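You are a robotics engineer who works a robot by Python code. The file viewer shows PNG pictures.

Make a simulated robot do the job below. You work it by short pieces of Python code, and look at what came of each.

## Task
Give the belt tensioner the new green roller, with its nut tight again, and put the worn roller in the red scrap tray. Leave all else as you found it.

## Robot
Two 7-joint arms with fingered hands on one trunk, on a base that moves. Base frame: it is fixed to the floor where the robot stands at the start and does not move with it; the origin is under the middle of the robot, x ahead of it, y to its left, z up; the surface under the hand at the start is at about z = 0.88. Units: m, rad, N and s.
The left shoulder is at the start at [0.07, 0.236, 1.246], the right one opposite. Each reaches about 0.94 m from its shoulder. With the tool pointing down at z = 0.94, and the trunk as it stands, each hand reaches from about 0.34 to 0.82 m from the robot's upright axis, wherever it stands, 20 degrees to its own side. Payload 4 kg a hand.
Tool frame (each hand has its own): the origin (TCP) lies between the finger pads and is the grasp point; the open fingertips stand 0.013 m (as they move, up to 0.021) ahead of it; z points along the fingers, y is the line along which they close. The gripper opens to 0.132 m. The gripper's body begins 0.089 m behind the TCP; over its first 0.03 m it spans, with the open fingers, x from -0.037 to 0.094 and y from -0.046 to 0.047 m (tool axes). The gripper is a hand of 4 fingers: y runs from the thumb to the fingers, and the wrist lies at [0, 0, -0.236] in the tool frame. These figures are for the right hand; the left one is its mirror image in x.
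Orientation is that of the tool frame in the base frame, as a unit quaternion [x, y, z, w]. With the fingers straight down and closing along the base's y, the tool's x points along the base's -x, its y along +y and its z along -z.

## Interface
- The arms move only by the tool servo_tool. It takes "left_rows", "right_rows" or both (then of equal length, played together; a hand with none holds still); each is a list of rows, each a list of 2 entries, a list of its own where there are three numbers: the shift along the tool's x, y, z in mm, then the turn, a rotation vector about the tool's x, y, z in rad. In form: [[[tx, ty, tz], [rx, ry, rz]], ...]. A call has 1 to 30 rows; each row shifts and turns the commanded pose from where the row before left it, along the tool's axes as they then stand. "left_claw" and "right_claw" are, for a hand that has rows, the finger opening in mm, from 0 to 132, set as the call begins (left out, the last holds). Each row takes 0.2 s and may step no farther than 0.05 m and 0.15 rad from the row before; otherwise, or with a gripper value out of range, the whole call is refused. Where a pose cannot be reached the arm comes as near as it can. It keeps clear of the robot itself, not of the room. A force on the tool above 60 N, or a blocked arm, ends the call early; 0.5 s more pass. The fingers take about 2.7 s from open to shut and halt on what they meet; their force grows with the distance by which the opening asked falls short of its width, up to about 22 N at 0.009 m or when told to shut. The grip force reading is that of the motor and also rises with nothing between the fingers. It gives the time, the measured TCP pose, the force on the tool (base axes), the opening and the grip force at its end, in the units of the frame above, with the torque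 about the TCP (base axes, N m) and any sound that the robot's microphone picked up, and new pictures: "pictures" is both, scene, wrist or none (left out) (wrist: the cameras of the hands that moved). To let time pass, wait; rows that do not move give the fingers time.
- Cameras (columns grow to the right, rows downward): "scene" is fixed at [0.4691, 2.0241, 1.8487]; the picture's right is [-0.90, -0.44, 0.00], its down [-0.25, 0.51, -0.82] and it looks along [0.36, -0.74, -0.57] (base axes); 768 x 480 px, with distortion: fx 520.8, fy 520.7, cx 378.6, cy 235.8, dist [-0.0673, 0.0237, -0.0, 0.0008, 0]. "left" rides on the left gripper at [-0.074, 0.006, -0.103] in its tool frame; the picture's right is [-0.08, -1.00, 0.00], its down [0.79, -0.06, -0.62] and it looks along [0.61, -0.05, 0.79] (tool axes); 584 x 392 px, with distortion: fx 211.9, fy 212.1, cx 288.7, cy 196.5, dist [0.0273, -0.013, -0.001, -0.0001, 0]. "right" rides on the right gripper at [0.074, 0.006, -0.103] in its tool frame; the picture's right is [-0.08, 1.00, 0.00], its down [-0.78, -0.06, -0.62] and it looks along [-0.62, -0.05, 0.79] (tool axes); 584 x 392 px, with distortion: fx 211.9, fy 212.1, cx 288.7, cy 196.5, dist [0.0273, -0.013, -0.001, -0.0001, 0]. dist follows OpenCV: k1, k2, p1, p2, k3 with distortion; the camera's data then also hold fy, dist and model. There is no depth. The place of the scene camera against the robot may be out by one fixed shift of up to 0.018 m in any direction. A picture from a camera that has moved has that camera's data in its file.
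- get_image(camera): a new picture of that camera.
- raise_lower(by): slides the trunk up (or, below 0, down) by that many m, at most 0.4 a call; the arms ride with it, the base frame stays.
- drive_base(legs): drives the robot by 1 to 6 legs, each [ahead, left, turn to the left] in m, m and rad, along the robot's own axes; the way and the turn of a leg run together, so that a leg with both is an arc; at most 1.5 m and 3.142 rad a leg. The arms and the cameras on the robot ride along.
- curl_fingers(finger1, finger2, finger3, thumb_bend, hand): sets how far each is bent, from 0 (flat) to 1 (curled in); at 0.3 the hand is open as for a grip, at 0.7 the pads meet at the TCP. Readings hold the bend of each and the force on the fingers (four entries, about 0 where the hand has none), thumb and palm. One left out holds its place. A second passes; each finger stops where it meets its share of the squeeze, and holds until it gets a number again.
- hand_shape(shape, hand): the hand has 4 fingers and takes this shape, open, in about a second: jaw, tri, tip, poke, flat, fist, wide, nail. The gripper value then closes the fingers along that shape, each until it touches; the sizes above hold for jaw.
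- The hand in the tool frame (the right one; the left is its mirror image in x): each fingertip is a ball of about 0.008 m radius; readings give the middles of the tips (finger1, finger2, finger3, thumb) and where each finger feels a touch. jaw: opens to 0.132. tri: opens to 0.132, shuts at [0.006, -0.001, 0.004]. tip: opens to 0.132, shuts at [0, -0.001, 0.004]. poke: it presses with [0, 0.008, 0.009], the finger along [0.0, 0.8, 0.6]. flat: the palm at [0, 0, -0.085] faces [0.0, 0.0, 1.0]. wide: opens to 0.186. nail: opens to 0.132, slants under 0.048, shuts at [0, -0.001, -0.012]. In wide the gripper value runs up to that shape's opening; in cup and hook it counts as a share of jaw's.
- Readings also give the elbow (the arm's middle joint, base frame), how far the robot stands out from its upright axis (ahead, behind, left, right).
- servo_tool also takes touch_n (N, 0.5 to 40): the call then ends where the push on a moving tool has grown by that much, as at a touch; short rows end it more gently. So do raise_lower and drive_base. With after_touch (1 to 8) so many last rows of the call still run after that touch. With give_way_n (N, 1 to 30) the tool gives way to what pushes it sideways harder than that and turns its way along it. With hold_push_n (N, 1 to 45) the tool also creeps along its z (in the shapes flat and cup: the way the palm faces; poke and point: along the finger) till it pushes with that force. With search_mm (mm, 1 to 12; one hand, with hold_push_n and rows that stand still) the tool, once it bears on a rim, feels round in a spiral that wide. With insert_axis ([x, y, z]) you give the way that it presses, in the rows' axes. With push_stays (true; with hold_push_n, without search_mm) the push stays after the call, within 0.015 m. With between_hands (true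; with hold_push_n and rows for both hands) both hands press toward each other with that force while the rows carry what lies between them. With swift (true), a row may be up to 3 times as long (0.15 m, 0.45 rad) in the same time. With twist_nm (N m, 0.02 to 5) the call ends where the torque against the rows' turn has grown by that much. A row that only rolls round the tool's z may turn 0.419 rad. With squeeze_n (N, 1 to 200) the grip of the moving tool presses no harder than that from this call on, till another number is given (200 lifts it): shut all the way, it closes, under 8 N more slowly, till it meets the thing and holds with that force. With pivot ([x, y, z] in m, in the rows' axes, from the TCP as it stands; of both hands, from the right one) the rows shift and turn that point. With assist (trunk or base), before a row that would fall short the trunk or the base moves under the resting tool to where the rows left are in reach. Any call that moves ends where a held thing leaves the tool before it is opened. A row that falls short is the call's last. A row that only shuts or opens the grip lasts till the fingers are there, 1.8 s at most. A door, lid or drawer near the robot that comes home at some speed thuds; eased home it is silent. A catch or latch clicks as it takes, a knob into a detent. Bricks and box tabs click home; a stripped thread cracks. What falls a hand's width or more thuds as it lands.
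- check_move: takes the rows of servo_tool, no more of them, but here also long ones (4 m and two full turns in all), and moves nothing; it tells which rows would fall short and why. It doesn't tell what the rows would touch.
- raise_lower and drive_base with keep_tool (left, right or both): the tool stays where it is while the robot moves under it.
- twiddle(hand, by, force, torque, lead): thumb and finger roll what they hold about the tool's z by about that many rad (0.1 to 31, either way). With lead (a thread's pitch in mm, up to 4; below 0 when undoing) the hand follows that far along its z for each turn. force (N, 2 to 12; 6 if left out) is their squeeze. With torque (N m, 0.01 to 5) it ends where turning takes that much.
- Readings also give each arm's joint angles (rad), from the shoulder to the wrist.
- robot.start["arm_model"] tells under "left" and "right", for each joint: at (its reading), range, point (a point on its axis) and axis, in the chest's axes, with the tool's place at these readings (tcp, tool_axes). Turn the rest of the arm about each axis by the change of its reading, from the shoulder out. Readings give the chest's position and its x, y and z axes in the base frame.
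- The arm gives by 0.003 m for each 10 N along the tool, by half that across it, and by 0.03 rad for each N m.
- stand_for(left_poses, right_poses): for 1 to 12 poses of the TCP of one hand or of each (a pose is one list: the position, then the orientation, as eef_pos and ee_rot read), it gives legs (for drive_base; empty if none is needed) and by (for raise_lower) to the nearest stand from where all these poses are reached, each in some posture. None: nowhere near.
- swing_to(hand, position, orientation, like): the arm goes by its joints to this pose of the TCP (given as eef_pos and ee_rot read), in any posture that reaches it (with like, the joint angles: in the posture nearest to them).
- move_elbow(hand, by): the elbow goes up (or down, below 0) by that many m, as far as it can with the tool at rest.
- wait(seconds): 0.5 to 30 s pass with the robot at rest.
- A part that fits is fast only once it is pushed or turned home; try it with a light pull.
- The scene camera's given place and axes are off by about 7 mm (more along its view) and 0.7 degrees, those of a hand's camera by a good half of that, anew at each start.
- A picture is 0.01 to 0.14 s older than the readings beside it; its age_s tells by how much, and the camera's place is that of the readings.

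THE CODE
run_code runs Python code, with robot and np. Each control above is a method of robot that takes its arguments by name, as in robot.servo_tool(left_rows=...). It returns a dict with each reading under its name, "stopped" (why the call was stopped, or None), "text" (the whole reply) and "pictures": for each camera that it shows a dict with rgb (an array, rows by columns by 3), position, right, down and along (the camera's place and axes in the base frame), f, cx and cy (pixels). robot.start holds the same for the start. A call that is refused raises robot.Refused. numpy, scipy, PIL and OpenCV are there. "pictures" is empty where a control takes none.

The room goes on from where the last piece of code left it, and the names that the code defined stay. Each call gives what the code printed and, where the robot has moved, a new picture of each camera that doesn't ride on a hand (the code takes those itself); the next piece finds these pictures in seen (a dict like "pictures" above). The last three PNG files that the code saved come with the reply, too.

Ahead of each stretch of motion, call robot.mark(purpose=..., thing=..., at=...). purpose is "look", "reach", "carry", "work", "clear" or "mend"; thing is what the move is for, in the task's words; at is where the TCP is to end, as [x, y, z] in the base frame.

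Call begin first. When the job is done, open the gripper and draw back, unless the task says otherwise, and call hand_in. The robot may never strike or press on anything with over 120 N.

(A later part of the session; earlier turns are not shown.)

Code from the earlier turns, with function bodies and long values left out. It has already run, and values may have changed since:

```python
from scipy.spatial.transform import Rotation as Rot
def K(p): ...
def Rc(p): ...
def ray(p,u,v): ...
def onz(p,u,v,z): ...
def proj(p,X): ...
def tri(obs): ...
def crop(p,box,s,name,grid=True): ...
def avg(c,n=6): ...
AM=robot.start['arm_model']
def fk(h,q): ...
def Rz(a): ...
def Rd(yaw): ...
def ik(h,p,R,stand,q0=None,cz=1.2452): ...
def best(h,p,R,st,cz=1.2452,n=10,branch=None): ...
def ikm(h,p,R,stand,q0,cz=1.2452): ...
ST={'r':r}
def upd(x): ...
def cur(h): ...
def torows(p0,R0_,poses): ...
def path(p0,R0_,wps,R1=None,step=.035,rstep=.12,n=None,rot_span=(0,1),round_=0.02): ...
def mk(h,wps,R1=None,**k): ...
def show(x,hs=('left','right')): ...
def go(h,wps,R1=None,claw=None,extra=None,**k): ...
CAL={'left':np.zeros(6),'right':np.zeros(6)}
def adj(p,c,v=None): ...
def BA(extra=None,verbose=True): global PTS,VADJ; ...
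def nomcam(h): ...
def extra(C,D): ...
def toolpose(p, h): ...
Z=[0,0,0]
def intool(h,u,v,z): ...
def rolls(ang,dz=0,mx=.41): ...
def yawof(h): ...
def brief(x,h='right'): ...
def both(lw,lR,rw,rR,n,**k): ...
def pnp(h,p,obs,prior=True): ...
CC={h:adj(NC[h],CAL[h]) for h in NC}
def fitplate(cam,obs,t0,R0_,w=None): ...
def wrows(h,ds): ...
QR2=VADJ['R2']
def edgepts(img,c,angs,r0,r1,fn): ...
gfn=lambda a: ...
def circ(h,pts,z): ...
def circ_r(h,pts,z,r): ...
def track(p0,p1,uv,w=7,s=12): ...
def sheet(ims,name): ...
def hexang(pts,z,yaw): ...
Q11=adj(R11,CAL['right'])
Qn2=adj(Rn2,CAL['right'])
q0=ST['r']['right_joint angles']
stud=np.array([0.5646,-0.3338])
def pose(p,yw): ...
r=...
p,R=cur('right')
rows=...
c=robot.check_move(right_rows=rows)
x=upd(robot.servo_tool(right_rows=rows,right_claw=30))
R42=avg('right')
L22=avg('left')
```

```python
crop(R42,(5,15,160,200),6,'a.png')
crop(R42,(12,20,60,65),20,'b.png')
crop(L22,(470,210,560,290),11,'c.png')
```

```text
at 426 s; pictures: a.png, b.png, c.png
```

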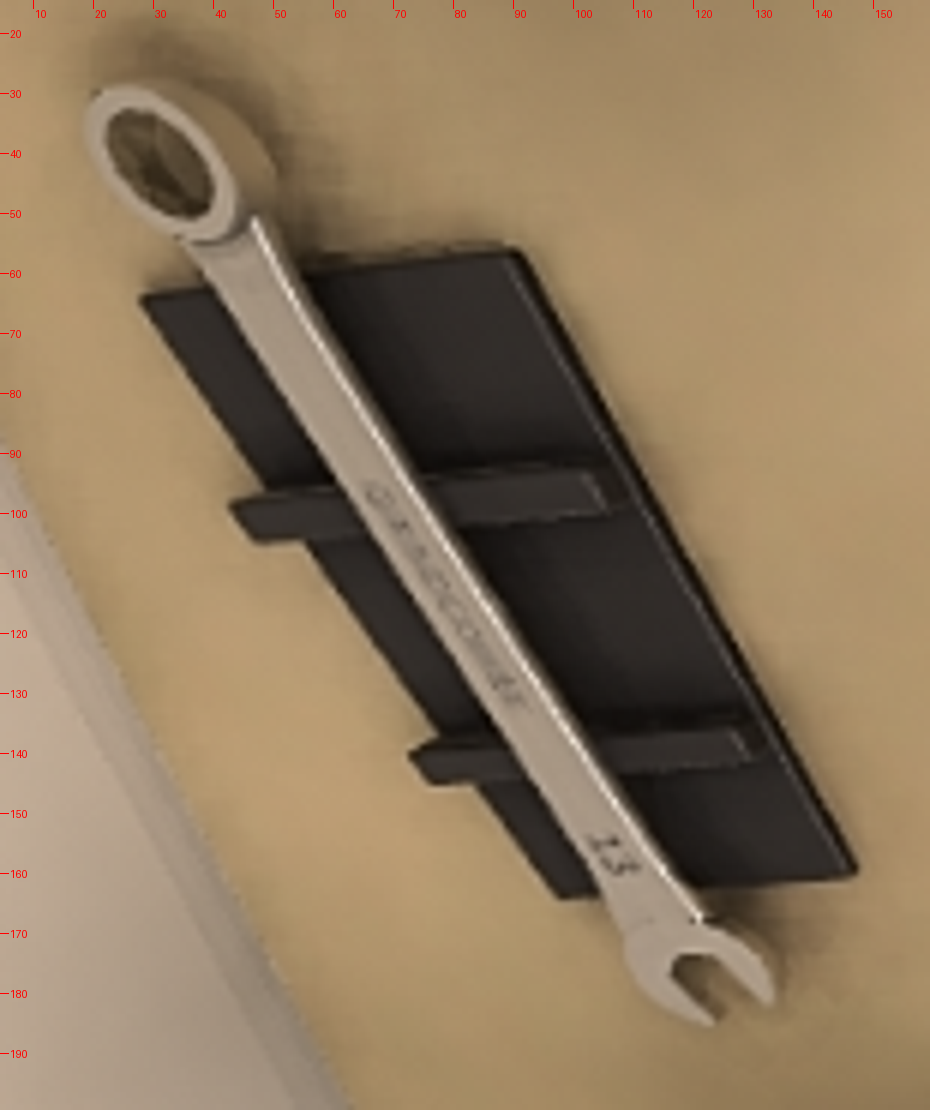

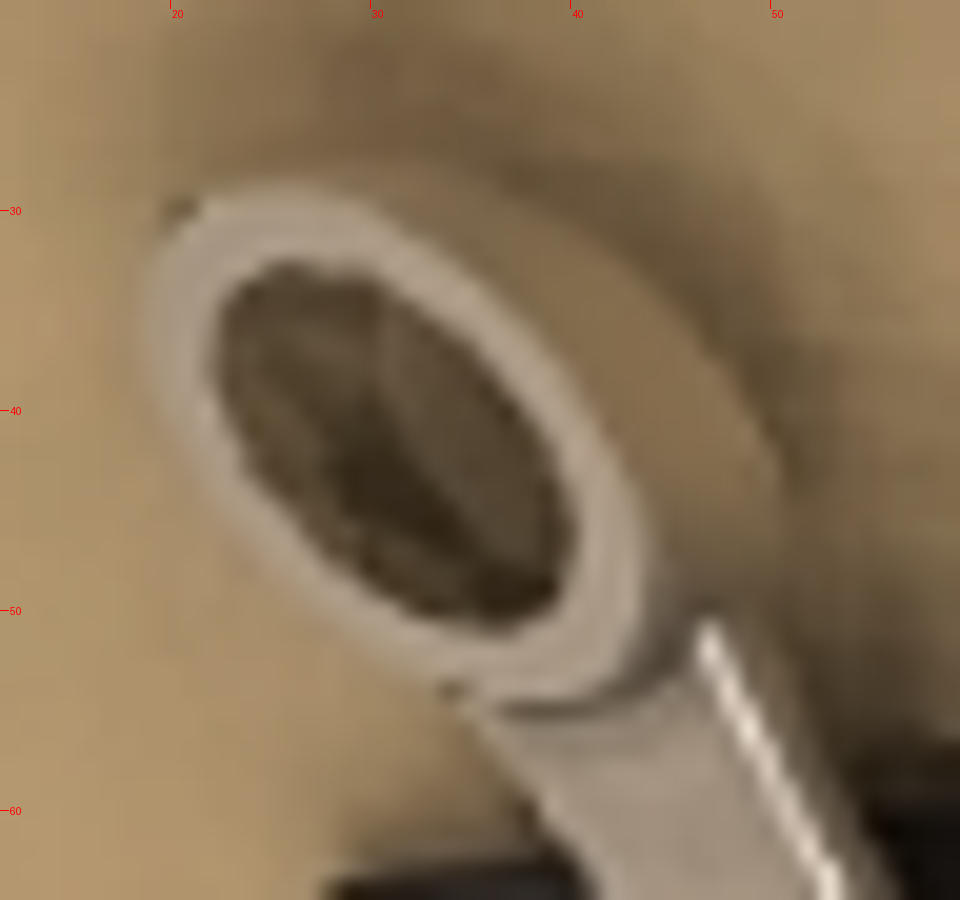

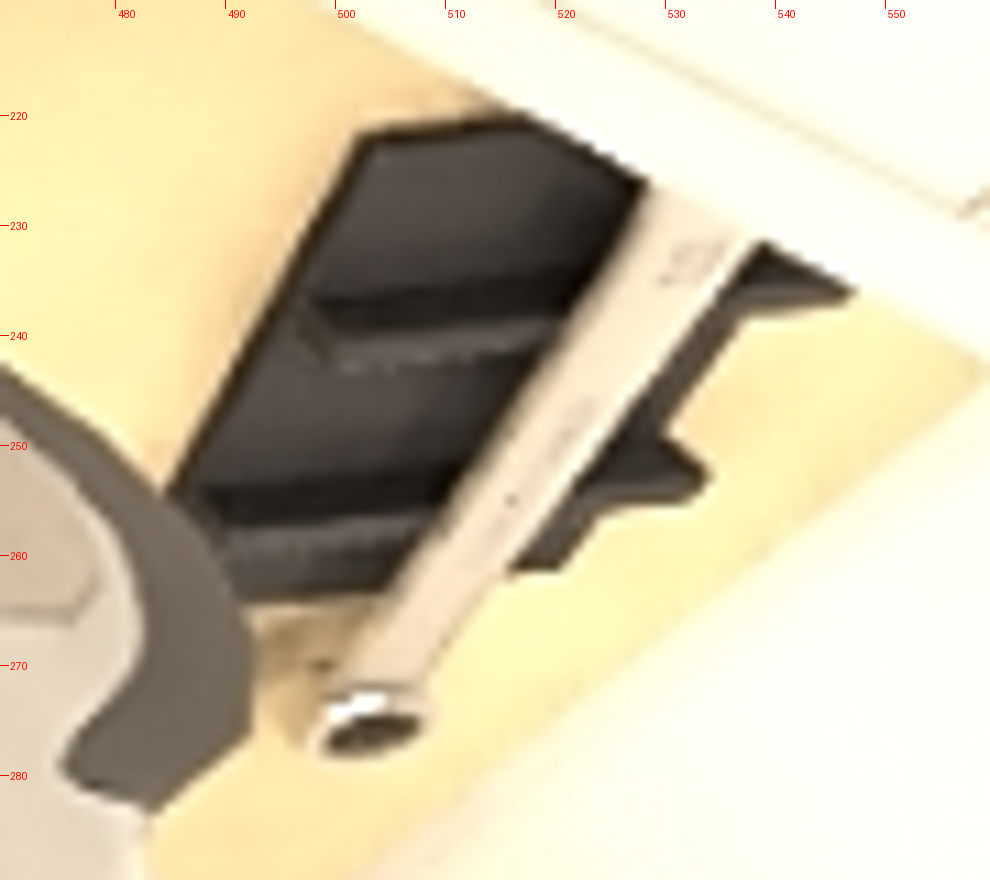

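```python
crop(R42,(365,80,500,190),8,'a.png')
Q42=adj(R42,CAL['right'])
for k in ['sFR','sNR','cFR','cNR','cFL','pin','hFL','hFR']: print(k,proj(Q42,PTS[k]))
QL22=adj(L22,CAL['left'])
for k in ['sFL','sNL','cFL','cNL','stud','pin']: print(k,proj(QL22,PTS[k]))
crop(L22,(240,200,320,320),8,'b.png')
```

```text
sFR [[422.1879 103.8865]]
sNR [[475.6577 116.0143]]
cFR [[417.7662  91.925 ]]
cNR [[487.7494 108.3794]]
cFL [[360.8521 199.6581]]
pin [[482.9429 168.9231]]
hFL [[149.689  160.5009]]
hFR [[92.0551 57.6206]]
sFL [[302.7833 220.997 ]]
sNL [[258.9472 218.8539]]
cFL [[309.9459 215.0876]]
cNL [[252.2662 212.2643]]
stud [[277.1573 294.5009]]
pin [[276.0447 306.0673]]
at 426 s; pictures: a.png, b.png
```

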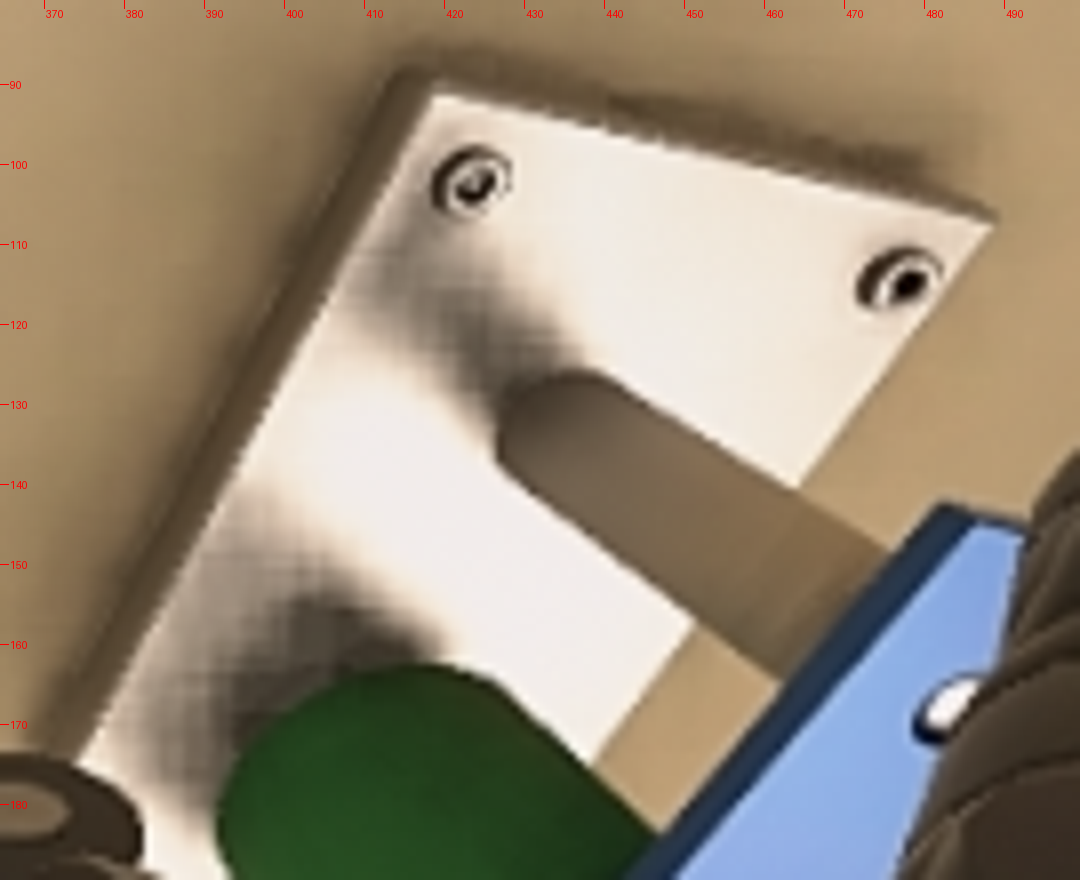

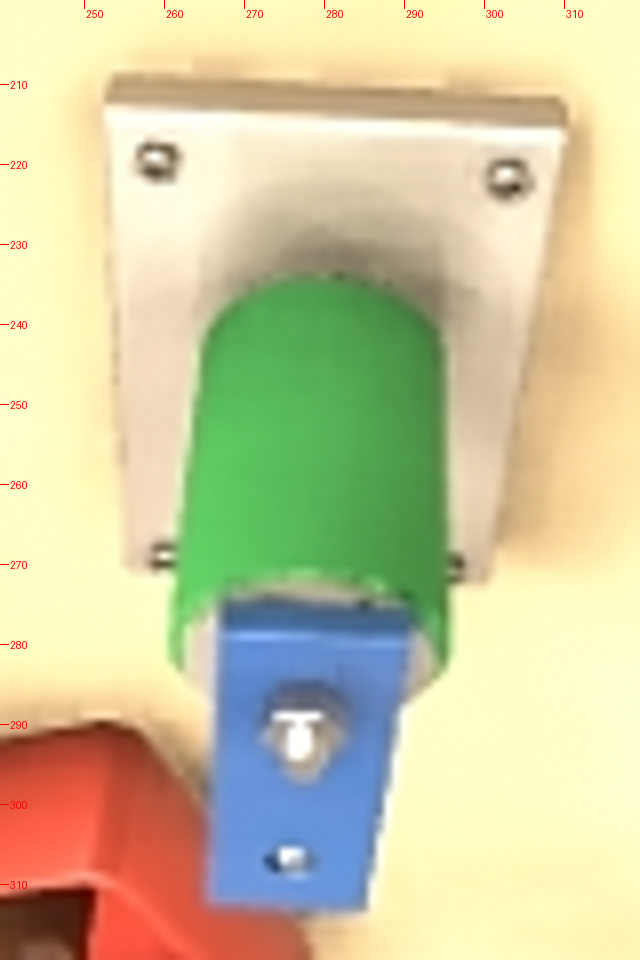

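```python
Q42=pnp('right',R42,{'sFR':(423.8,102.6),'sNR':(477.6,114.8),'cFR':(418.4,91.0),'cNR':(488.7,107.0)})
def px(box,s,x,y): return (box[0]+x/s-.5,box[1]+y/s-.5)
A=lambda x,y:px((5,15),6,x,y); B=lambda x,y:px((0,190),7,x,y); C=lambda x,y:px((0,170),7,x,y); D=lambda x,y:px((470,210),11,x,y); E=lambda x,y:px((130,120),5,x,y)
obs={'ringtop':[(Q42,*px((12,20),20,395,445)),(Q11,*B(153,224)),(Qn2,*C(118,223)),(QL22,*D(372,735)),(QR2,*E(831,788))],
 'jawtipN':[(Q42,*A(771,1004)),(Q11,*B(686,654)),(Qn2,*C(470,605))],
 'jawtipF':[(Q42,*A(711,1025)),(Q11,*B(612,673)),(Qn2,*C(404,613))],
 'rib1_far_a':[(Q42,*A(229,504)),(Q11,*B(200,363)),(Qn2,*C(113,326)),(QL22,*D(708,478))],
 'rib1_far_b':[(Q42,*A(252,545)),(Q11,*B(222,386)),(Qn2,*C(130,345))],
 'rib2_far_a':[(Q42,*A(408,753)),(Q11,*B(353,502)),(Qn2,*C(210,446))],
 'rib2_far_b':[(Q42,*A(430,785)),(Q11,*B(372,522)),(Qn2,*C(225,463))],
 'hFR':[(Q42,*A(523,248)),(Q11,*B(478,211)),(Qn2,*C(372,240))],
 'hFL':[(Q42,*A(860,872)),(Q11,*B(779,552)),(Qn2,*C(558,525))],
 'n13':[(Q42,*A(612,855)),(QL22,*D(690,265))]}
for k,o in obs.items():
    X,r=tri(o); print(k,X,np.round(np.array(r)*1000,1))
for nm,uv,z in [('shank ring L',A(186,245),.897),('shank ring R',A(255,220),.897),('shank mid L',A(440,640),.897),('shank mid R',A(497,615),.897),('shank end L',A(622,922),.897),('shank end R',A(700,915),.897),('rib1 near a',A(589,472),.893),('rib1 near b',A(607,510),.893),('rib2 near a',A(733,730),.893),('rib2 near b',A(752,760),.893),('ring o1',px((12,20),20,190,215),.9),('ring o2',px((12,20),20,610,680),.9)]:
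    print(nm,onz(Q42,*uv,z))
```

```text
pnp [ 0.0006  0.0008 -0.0001  0.0006 -0.0005 -0.0015] res 0.5936346598927571
ringtop [ 0.9549 -0.5187  0.9006] [1.2 1.1 0.5 1.5 2.1]
jawtipN [ 0.9465 -0.3589  0.8949] [1.3 0.4 1.2]
jawtipF [ 0.9621 -0.3571  0.8987] [0.6 1.  0.4]
rib1_far_a [ 0.9927 -0.4683  0.8913] [2.6 1.1 0.9 1.6]
rib1_far_b [ 0.9878 -0.464   0.8946] [1.2 0.8 0.5]
rib2_far_a [ 0.9877 -0.4235  0.8944] [0.9 0.8 0.3]
rib2_far_b [ 0.9872 -0.4168  0.895 ] [1.1 0.6 0.6]
hFR [ 0.9196 -0.5028  0.8814] [0.6 0.9 0.5]
hFL [ 0.9212 -0.3832  0.8803] [1.  1.3 0.9]
n13 [ 0.9581 -0.4     0.8983] [0.1 0.1]
shank ring L [ 0.9629 -0.5093  0.897 ]
shank ring R [ 0.949  -0.5113  0.897 ]
shank mid L [ 0.9643 -0.4453  0.897 ]
shank mid R [ 0.9504 -0.4488  0.897 ]
shank end L [ 0.9669 -0.3838  0.897 ]
shank end R [ 0.9491 -0.384   0.897 ]
rib1 near a [ 0.9212 -0.4703  0.893 ]
rib1 near b [ 0.9219 -0.4639  0.893 ]
rib2 near a [ 0.922  -0.4223  0.893 ]
rib2 near b [ 0.9217 -0.4158  0.893 ]
ring o1 [ 0.959  -0.5293  0.9   ]
ring o2 [ 0.9524 -0.51    0.9   ]
at 426 s; pictures: none, as the robot has not moved
```

```python
robot.mark(purpose="reach",thing="spanner",at=[0.956,-0.456,0.901])
x=upd(robot.hand_shape(shape='jaw',hand='right')); brief(x)
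x=upd(robot.drive_base(legs=[[0.146,0.0,0.397]],keep_tool='both')); show(x)
print([l for l in x['text'].split('\n') if l.startswith(('robot x','chest','stands'))])
```

```text
427.0 None [0.7192, -0.4322, 1.0415] yaw 90 F [-0.3, -0.3, 0.2] Tz 0.03 w 0.1318 [0.0, 0.0, 0.0, 0.0, 0.0, 0.0] None []
t 430.9 stopped: None
left [0.6248, -0.1395, 1.0298] yaw 72.5 z [ 0.0012 -0.0016 -1.    ] F [-0.5, 0.3, -0.3] T [-0.02, 0.05, 0.02] w 0.075 gf 0.0 ff [0.0, 0.0, 0.0, 0.0, 0.1, 0.1] q [2.236, 0.527, -2.016, 2.225, -1.154, 0.396, -0.367]
right [0.7165, -0.4361, 1.0413] yaw 89.8 z [ 0.0057 -0.0028 -1.    ] F [-0.1, 0.3, 0.5] T [-0.02, 0.03, 0.02] w 0.1317 gf 0.1 ff [0.0, 0.1, 0.1, 0.0, 0.0, 0.0] q [2.321, 0.621, -2.176, 2.103, -1.166, 0.44, -0.031]
['robot x, y, heading: [0.2375, -0.3224, 0.141]', 'stands out: [0.547, 0.288, 0.461, 0.497]', 'chest position: [0.2389, -0.3183, 1.2495]', 'chest axes: [[0.9894, 0.145, -0.0029], [-0.145, 0.9894, 0.0003], [0.0029, 0.0001, 1.0]]']
at 431 s; pictures: scene
```

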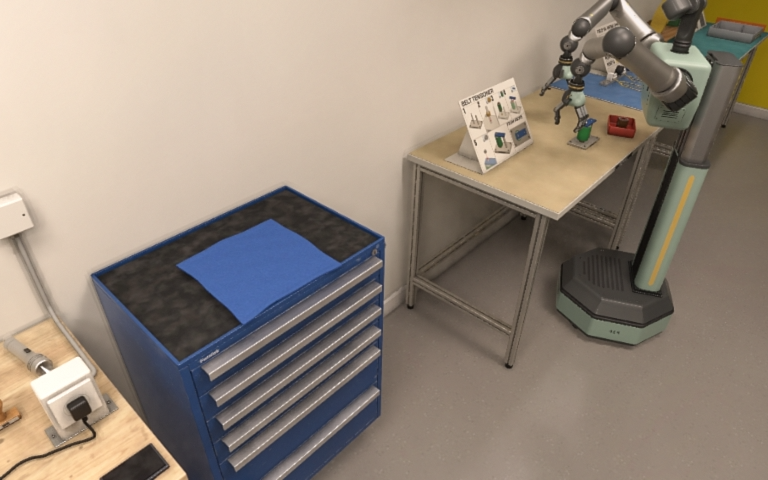

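```python
R43=avg('right',4)
print('check',proj(adj(R43,CAL['right']),[[0.9549,-0.5187,0.9006],PTS['cFR']]))
crop(R43,(0,0,584,392),2,'b.png')
def Rl(yaw,lean=0,pitch=0): return Rd(np.radians(yaw))@Rot.from_rotvec([lean,pitch,0]).as_matrix()
Rg=Rl(89.5,-0.04)
print(Rg)
rows=mk('right',[[0.90,-0.455,1.0],[0.955,-0.456,0.935]],Rg,round_=.05,step=.028)
print(len(rows)); print(robot.check_move(right_rows=rows)['text'])
```

```text
check [[ 34.9458  48.8796]
 [416.506   95.9625]]
[[-0.0087 -0.9992 -0.04  ]
 [-1.      0.0087  0.0003]
 [ 0.      0.04   -0.9992]]
13
every row is in reach
right fingertips at the last pose, as now bent (base frame): [[0.881, -0.477, 0.934], [0.881, -0.454, 0.934], [0.881, -0.431, 0.934], [1.03, -0.455, 0.929]]
at 431 s; pictures: scene, b.png
```

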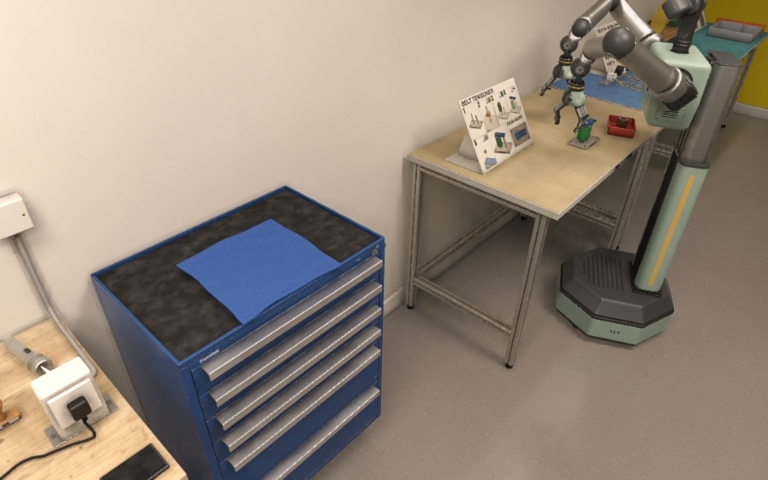

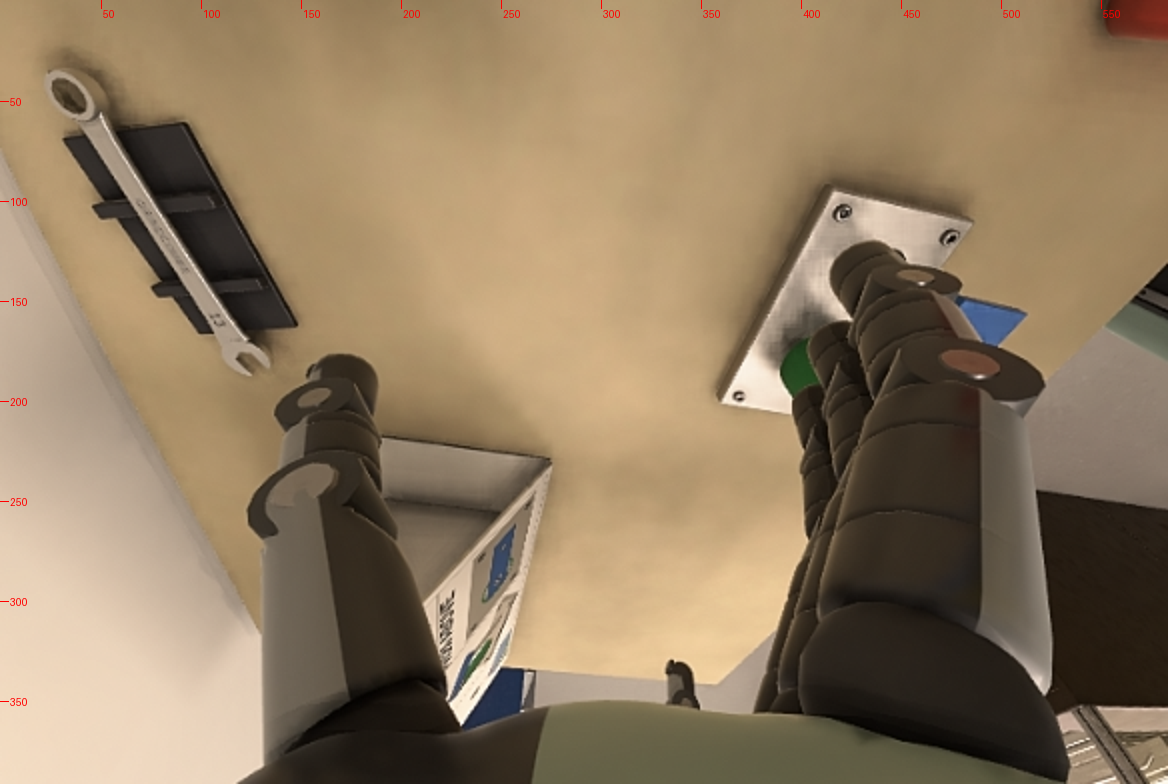

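```python
x=upd(robot.servo_tool(right_rows=rows,right_claw=28)); show(x,('right',)); print(x['right_fingertips'])
R44=avg('right'); crop(R44,(140,0,440,300),4,'a.png'); crop(R44,(0,0,584,392),2,'b.png')
```

```text
t 434.6 stopped: None
right [0.9545, -0.4542, 0.9361] yaw 89.3 z [-0.0424  0.0031 -0.9991] F [-0.1, 0.6, 0.3] T [-0.03, 0.01, 0.0] w 0.0282 gf 0.3 ff [0.0, 0.0, 0.0, 0.0, 0.0, 0.0] q [1.819, 0.202, -2.379, 0.836, -1.162, 0.705, -0.749]
  > right joints allow a turn about the tool's z of: [4.014, -2.443]
[[0.0228, 0.0201, 0.0047], [-0.0002, 0.022, 0.0041], [-0.0226, 0.0216, 0.005], [0.0005, -0.0246, 0.0029]]
at 435 s; pictures: scene, a.png, b.png
```

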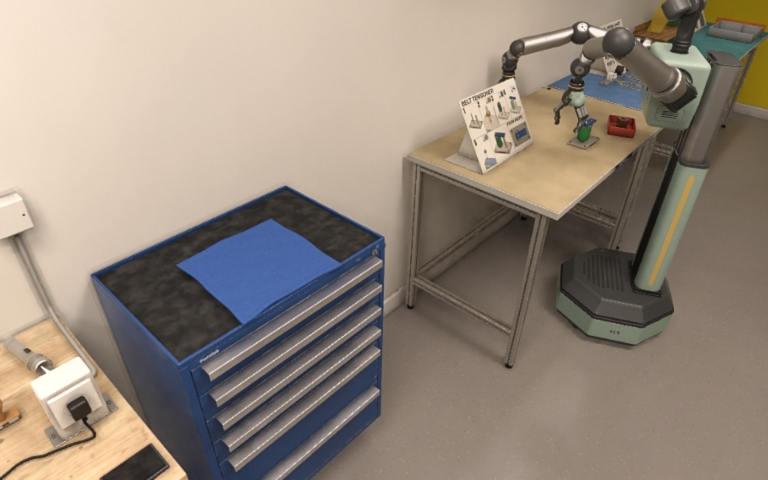

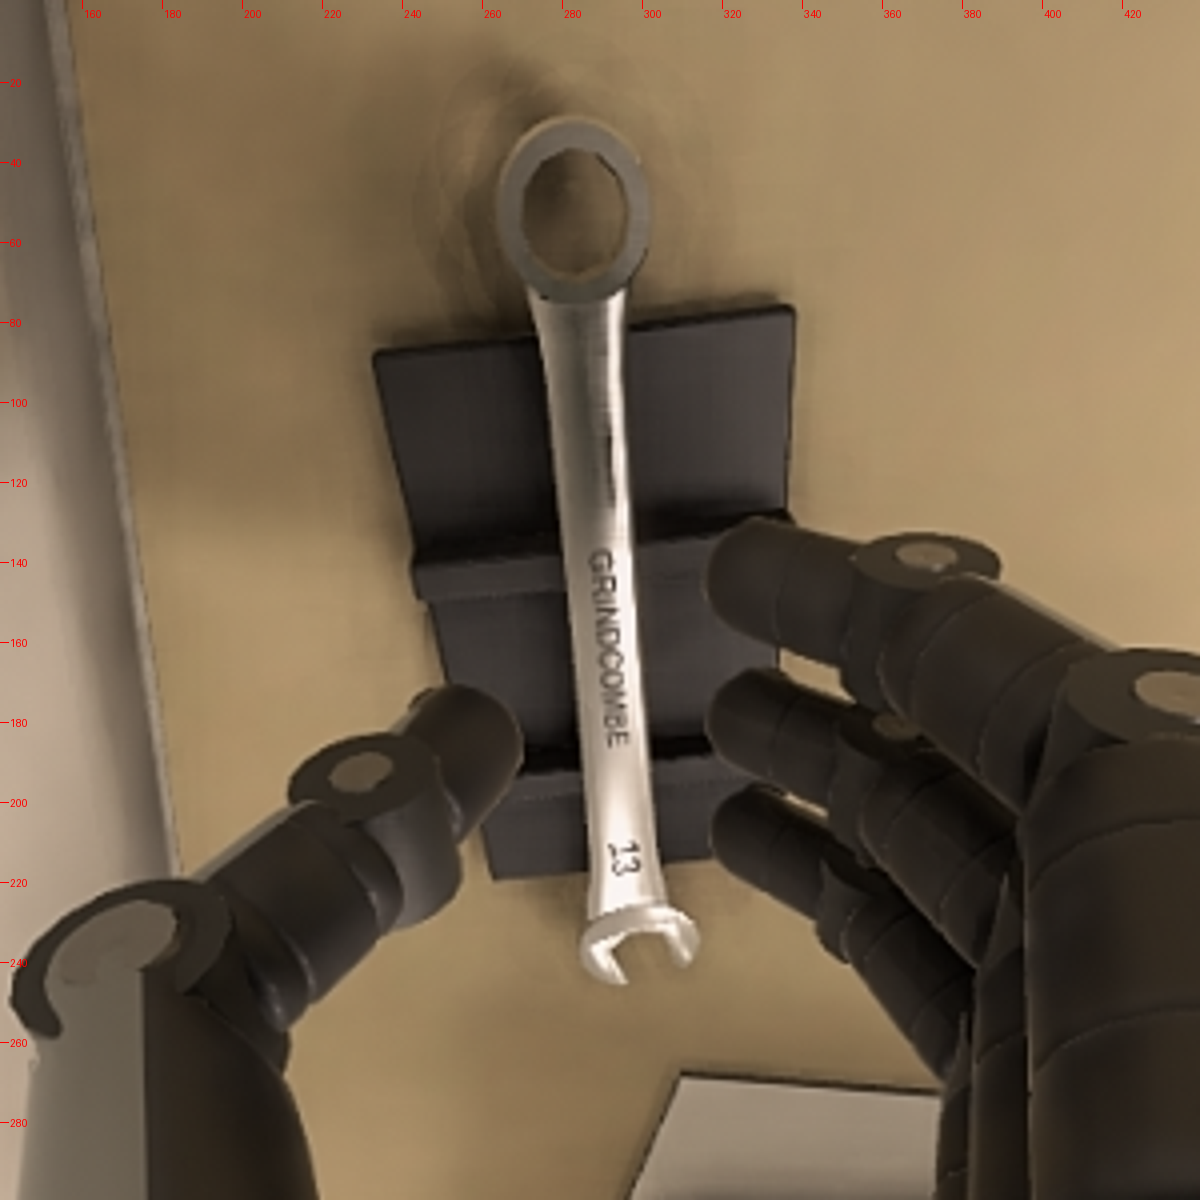

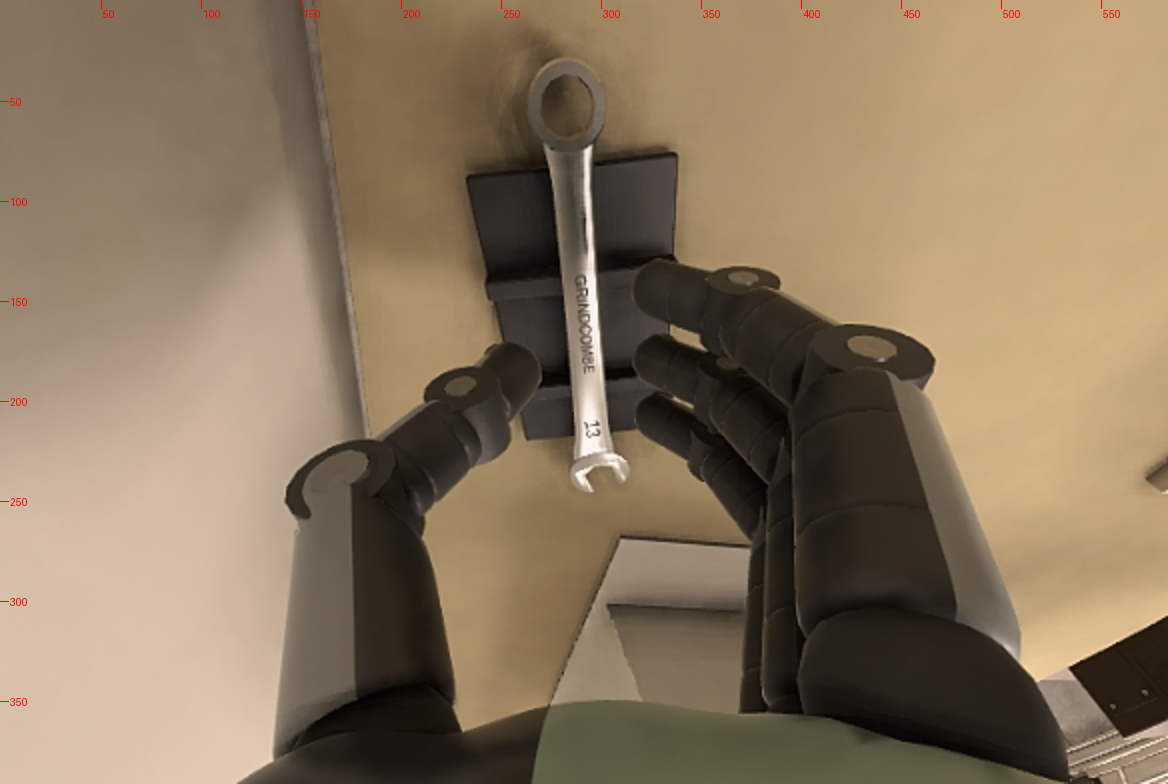

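```python
R44=avg('right',16)
def enh(p,box,s,name,lo=None,hi=None,gam=1):
    a=p['rgb'].astype(float); sub=a[box[1]:box[3],box[0]:box[2]]
    lo=np.percentile(sub,1) if lo is None else lo; hi=np.percentile(sub,99.5) if hi is None else hi
    crop((np.clip((a-lo)/(hi-lo),0,1)**gam*255).astype(np.uint8),box,s,name)
enh(R44,(255,22,312,84),16,'a.png')
enh(R44,(275,200,325,255),16,'b.png')
enh(R44,(230,115,345,225),9,'c.png',10,90)
```

```text
at 435 s; pictures: a.png, b.png, c.png
```

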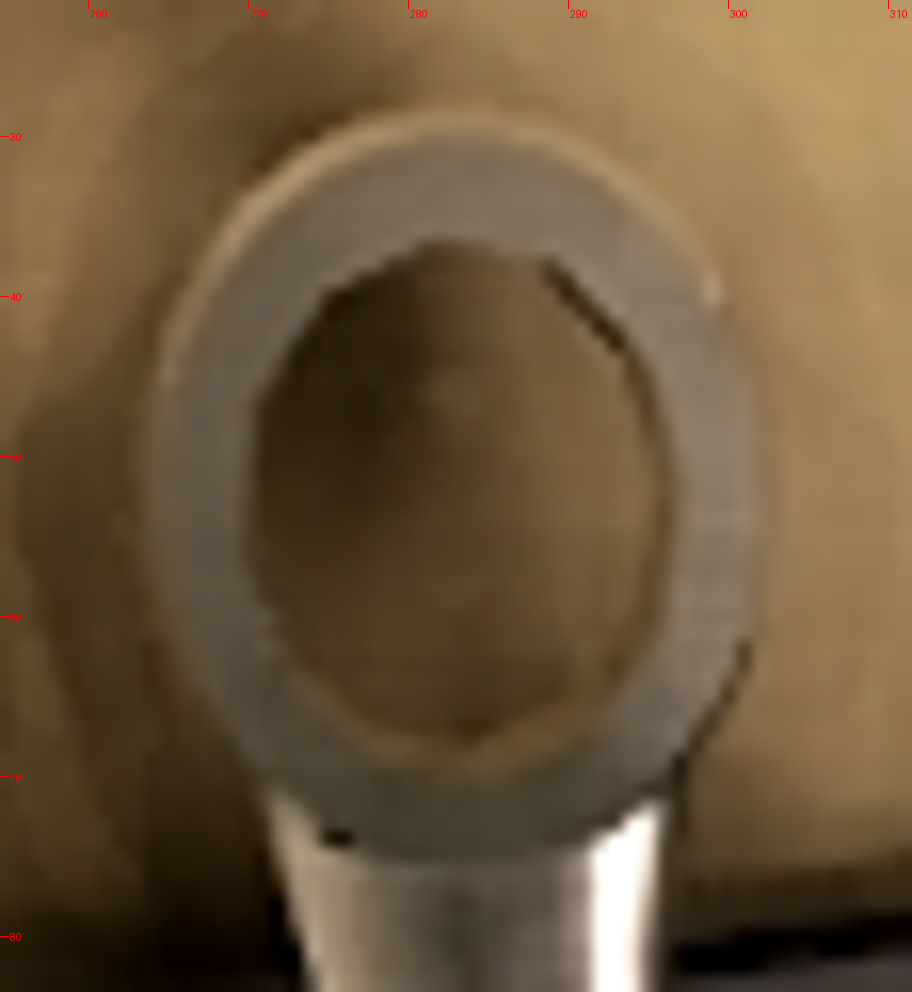

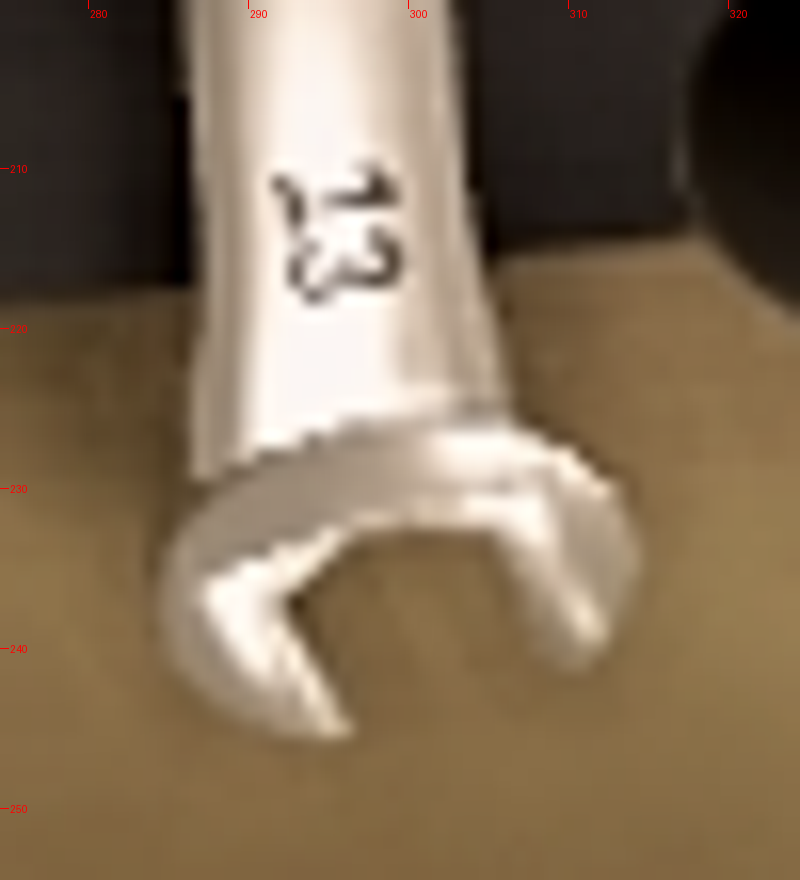

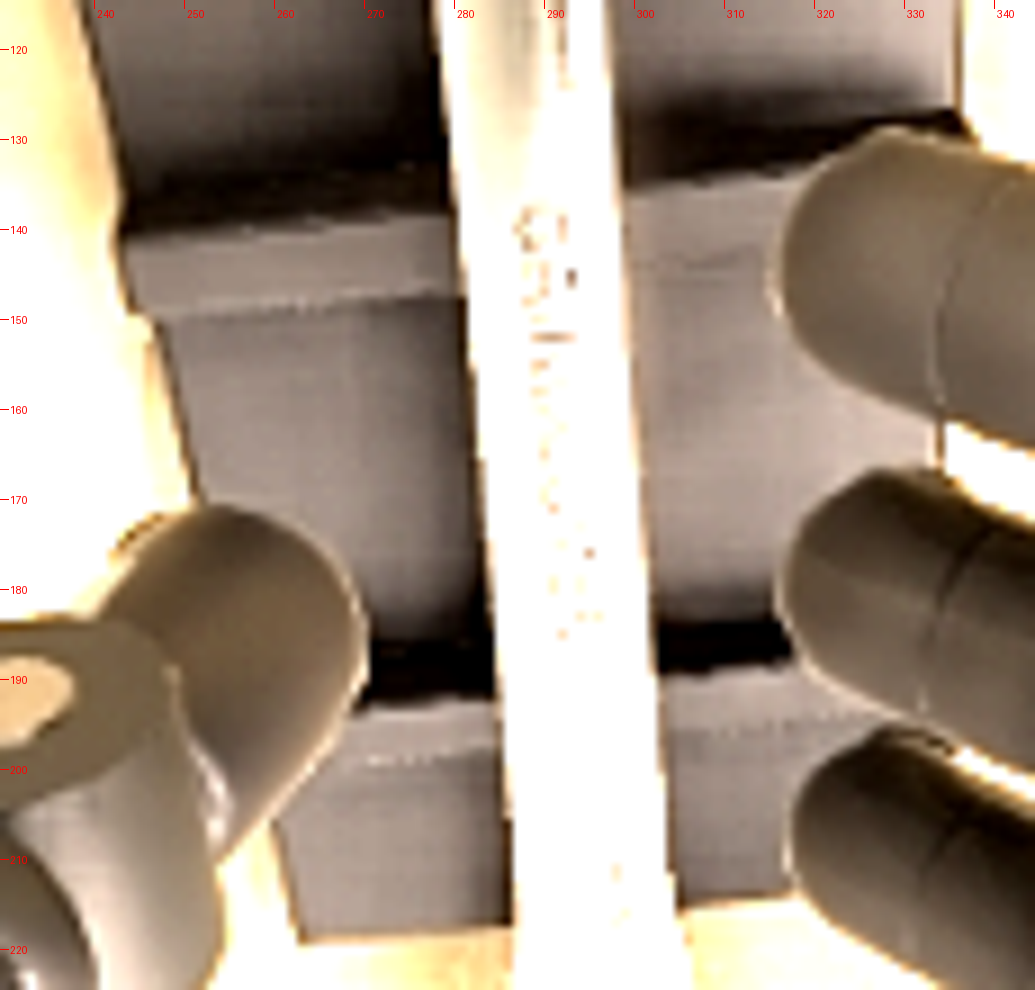

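```python
Q44=adj(R44,CAL['right'])
a=lambda x,y:px((255,22),16,x,y); b=lambda x,y:px((275,200),16,x,y); c=lambda x,y:px((230,115),9,x,y); d=lambda x,y:px((140,0),4,x,y)
obs2={'ringtop':[(Q44,*a(458,512)),(Q42,*px((12,20),20,395,445)),(Q11,*B(153,224))],
 'rib1_far_a':[(Q44,*c(116,240)),(Q42,*A(229,504)),(Q11,*B(200,363))],
 'rib1_far_b':[(Q44,*c(133,318)),(Q42,*A(252,545)),(Q11,*B(222,386))],
 'n13':[(Q44,*b(338,232)),(Q42,*A(612,855)),(QL22,*D(690,265))],
 'jawtipN':[(Q44,*b(585,668)),(Q42,*A(771,1004)),(Q11,*B(686,654))],
 'jawtipF':[(Q44,*b(350,735)),(Q42,*A(711,1025)),(Q11,*B(612,673))],
 'hNfar':[(Q44,*d(374,355)),(Q42,*A(139,297))],
 'hFfar':[(Q44,*d(493,879)),(Q42,*A(558,899))],
 'hFR':[(Q44,*d(794,308)),(Q42,*A(512,254))]}
for k,o in obs2.items():
    X,r=tri(o); print(k,X,np.round(np.array(r)*1000,1))
hv=[(445,238),(548,258),(628,345),(672,470),(662,600),(590,728),(478,785),(360,760),(280,665),(243,545),(258,410),(328,292)]
P=np.array([onz(Q44,*a(*v),0.900) for v in hv]); cc=P.mean(0); print('hole c',cc,'r',np.linalg.norm(P-cc,axis=1)*1000,'ang',np.degrees(np.arctan2(*(P-cc)[:,1::-1].T)).round(0))
print('outer',np.linalg.norm(onz(Q44,*a(145,510),.9)-onz(Q44,*a(768,490),.9)))
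for nm,uv,z in [('jaw F root',b(285,600),.899),('jaw F tip',b(350,735),.899),('jaw N root',b(495,530),.899),('jaw N tip',b(560,660),.899),
  ('shank L',c(448,200),.896),('shank R',c(620,190),.896),('shank L',c(503,720),.896),('shank R',c(665,710),.896),('shank L',d(548,380),.896),('shank R',d(626,380),.896),
  ('rib1 a',c(440,215),.894),('rib1 b',c(455,293),.894),('rib1 a',c(770,172),.894),('rib1 b',c(760,263),.894),('rib2 a',c(490,700),.894),('rib2 b',c(495,752),.894),('rib2 a',c(780,670),.894),('rib2 b',c(780,727),.894)]:
    print(nm,onz(Q44,*uv,z))
print('tips in image',proj(CC['right'],np.array([[0.0228,0.0215,0.005],[0,0.0215,0.005],[-0.0228,0.0215,0.005],[0,-0.024,0.0035]])))
```

```text
ringtop [ 0.9541 -0.5189  0.9014] [0.4 1.  0.9]
rib1_far_a [ 0.9884 -0.4706  0.894 ] [0.5 0.9 0.8]
rib1_far_b [ 0.9885 -0.4638  0.8945] [0.1 1.  1. ]
n13 [ 0.957  -0.3999  0.8988] [0.8 0.5 0.7]
jawtipN [ 0.9441 -0.3613  0.8977] [1.  1.1 1.6]
jawtipF [ 0.9592 -0.3595  0.9008] [0.6 1.1 1.4]
hNfar [ 0.9881 -0.5028  0.8861] [0.5 0.5]
hFfar [ 0.989  -0.3852  0.8856] [0. 0.]
hFR [ 0.9205 -0.5022  0.8842] [0.3 0.3]
hole c [ 0.9545 -0.5184  0.9   ] r [7.3035 7.4347 7.2531 7.2889 7.3517 7.6073 7.8298 7.8773 7.4987 7.3027 7.1324 7.2064] ang [ -93. -119. -147. -176.  155.  121.   89.   58.   29.    1.  -29.  -61.]
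outer 0.020918468226540577
jaw F root [ 0.9617 -0.3704  0.899 ]
jaw F tip [ 0.9586 -0.3572  0.899 ]
jaw N root [ 0.9486 -0.3748  0.899 ]
jaw N tip [ 0.9451 -0.3625  0.899 ]
shank L [ 0.9622 -0.4713  0.896 ]
shank R [ 0.949  -0.4706  0.896 ]
shank L [ 0.9632 -0.4208  0.896 ]
shank R [ 0.948 -0.42   0.896]
shank L [ 0.9607 -0.4981  0.896 ]
shank R [ 0.9487 -0.4968  0.896 ]
rib1 a [ 0.9631 -0.4694  0.894 ]
rib1 b [ 0.9627 -0.4627  0.894 ]
rib1 a [ 0.9371 -0.4699  0.894 ]
rib1 b [ 0.938  -0.4625  0.894 ]
rib2 a [ 0.9642 -0.4217  0.894 ]
rib2 b [ 0.9644 -0.4155  0.894 ]
rib2 a [ 0.9369 -0.4218  0.894 ]
rib2 b [ 0.937 -0.415  0.894]
tips in image [[329.0199 145.4236]
 [327.6554 180.5831]
 [326.5982 208.7886]
 [253.3121 187.1063]]
at 435 s; pictures: none, as the robot has not moved
```

```python
print(ST['r']['right_bend'])
x=upd(robot.curl_fingers(finger1=0.40,finger3=0.40,hand='right')); print(x['right_fingertips'],x['right_bend'],x['right_grip_width'])
robot.mark(purpose="reach",thing="spanner",at=[0.955,-0.4424,0.9005])
x=go('right',[[0.955,-0.4424,0.921],[0.955,-0.4424,0.9005]],Rl(89.0,-0.04),n=7,round_=.01,extra=dict(touch_n=4))
print(x['right_fingertips'],x['right_bend'],x['right_grip_width'])
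R45=avg('right',10); crop(R45,(150,0,450,300),4,'a.png')
```

```text
[0.62, 0.62, 0.61, 0.61]
[[0.0232, 0.0552, 0.0057], [-0.0002, 0.022, 0.0041], [-0.023, 0.0549, 0.0073], [0.0005, -0.0246, 0.0029]] [0.41, 0.62, 0.41, 0.61] 0.0675
t 438.0 stopped: None
right [0.9557, -0.4424, 0.9008] yaw 89.0 z [-0.0425 -0.0053 -0.9991] F [-0.2, -0.4, 1.3] T [0.01, -0.04, 0.01] w 0.069 gf 1.0 ff [0.0, 0.0, 0.0, 0.0, 1.7, 0.0] q [1.733, 0.166, -2.349, 0.756, -1.161, 0.668, -0.754]
  > right_touch: [-, -, -, [-0.0034, -0.026, 0.0137]]
  > right joints allow a turn about the tool's z of: [4.014, -2.443]
[[0.023, 0.0568, 0.0051], [-0.0002, 0.022, 0.0041], [-0.0232, 0.0571, 0.0049], [0.0005, -0.0246, 0.0029]] [0.4, 0.62, 0.4, 0.61] 0.069
at 438 s; pictures: scene, a.png
```

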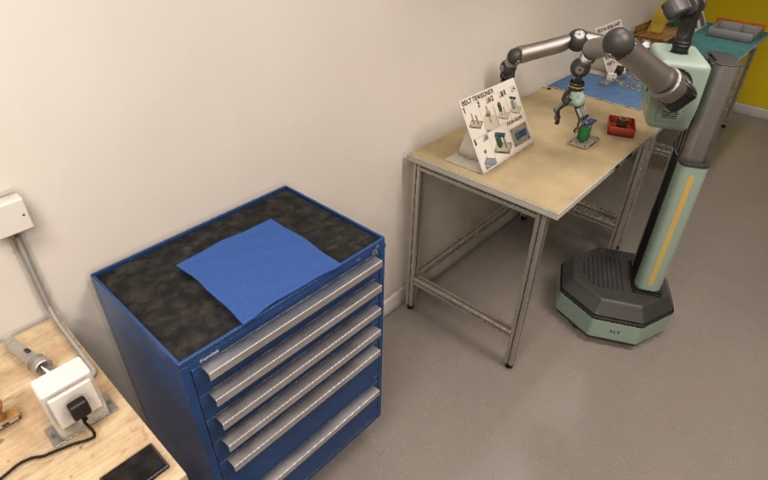

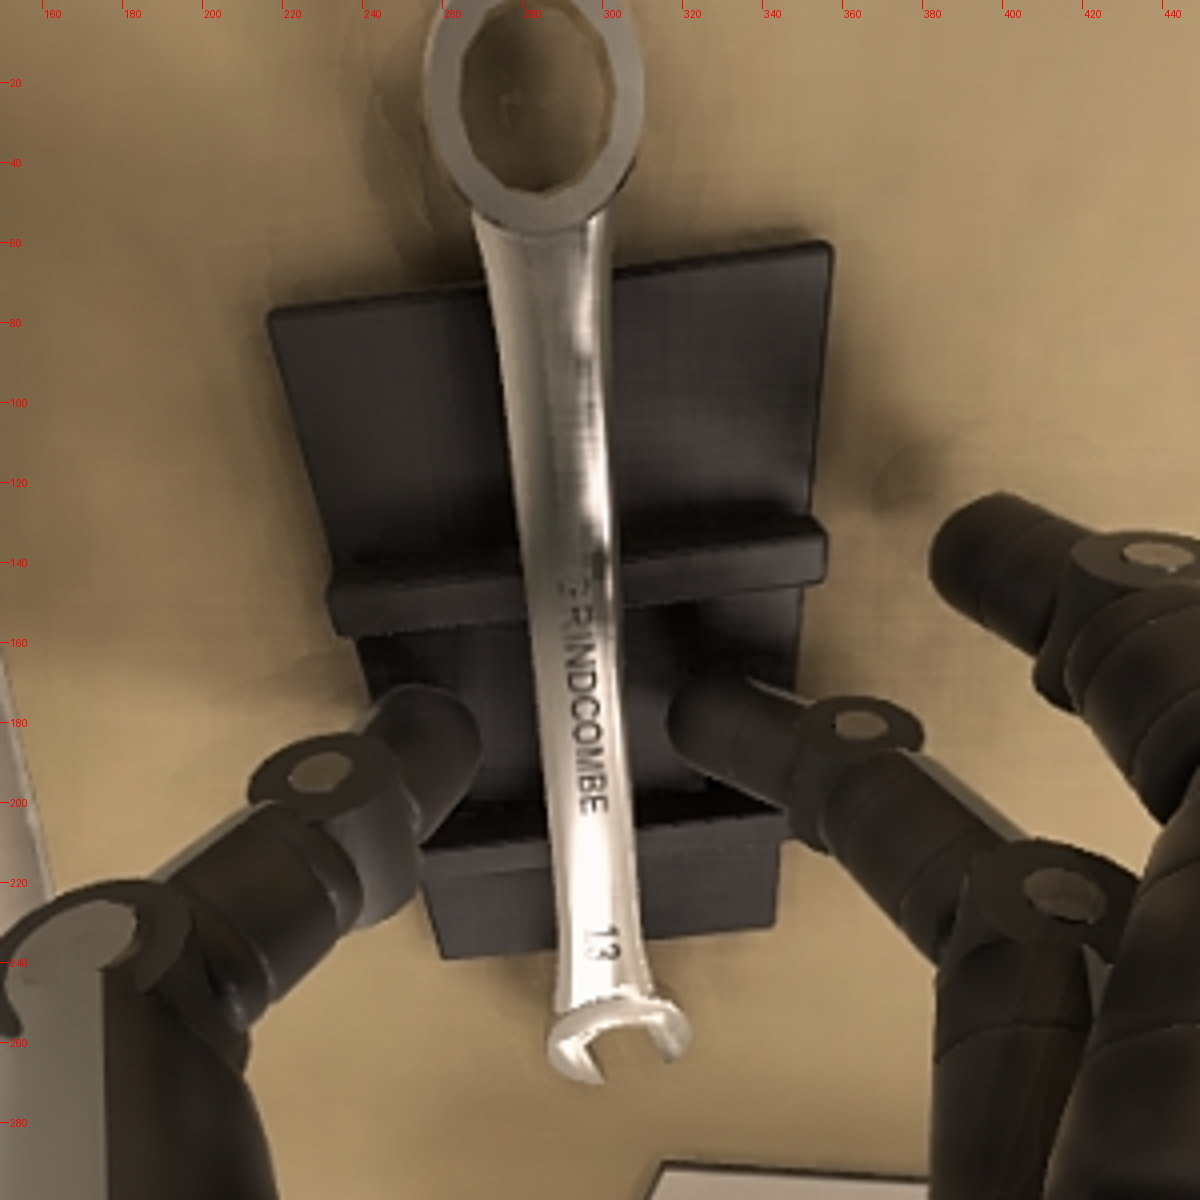

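```python
x=upd(robot.servo_tool(right_rows=[[[0,0.8,-1.0],Z]])); brief(x)
x=upd(robot.curl_fingers(finger2=0.72,thumb_bend=0.72,hand='right')); brief(x); print(x['right_fingertips'],x['right_bend'],x['right_torque'])
R46=avg('right',8); crop(R46,(150,0,450,300),4,'a.png')
```

```text
438.5 None [0.955, -0.4419, 0.901] yaw 89 F [-0.3, 0.2, -0.2] Tz 0.0 w 0.0689 [0.1, 0.1, 0.1, 0.0, 0.1, 0.0] None []
439.8 None [0.956, -0.443, 0.9022] yaw 89 F [0.3, 0.3, 1.3] Tz -0.02 w 0.0487 [0.0, 10.2, 0.0, 0.0, 11.7, 0.1] [None, [0.0, 0.0186, 0.0068], None, [0.0004, 0.0041, 0.0027]] []
[[0.023, 0.0568, 0.0051], [-0.0002, 0.0228, 0.0083], [-0.0232, 0.0571, 0.0049], [-0.0005, -0.0022, 0.0007]] [0.4, 0.6, 0.4, 0.73] [0.01, 0.08, -0.02]
at 440 s; pictures: scene, a.png
```

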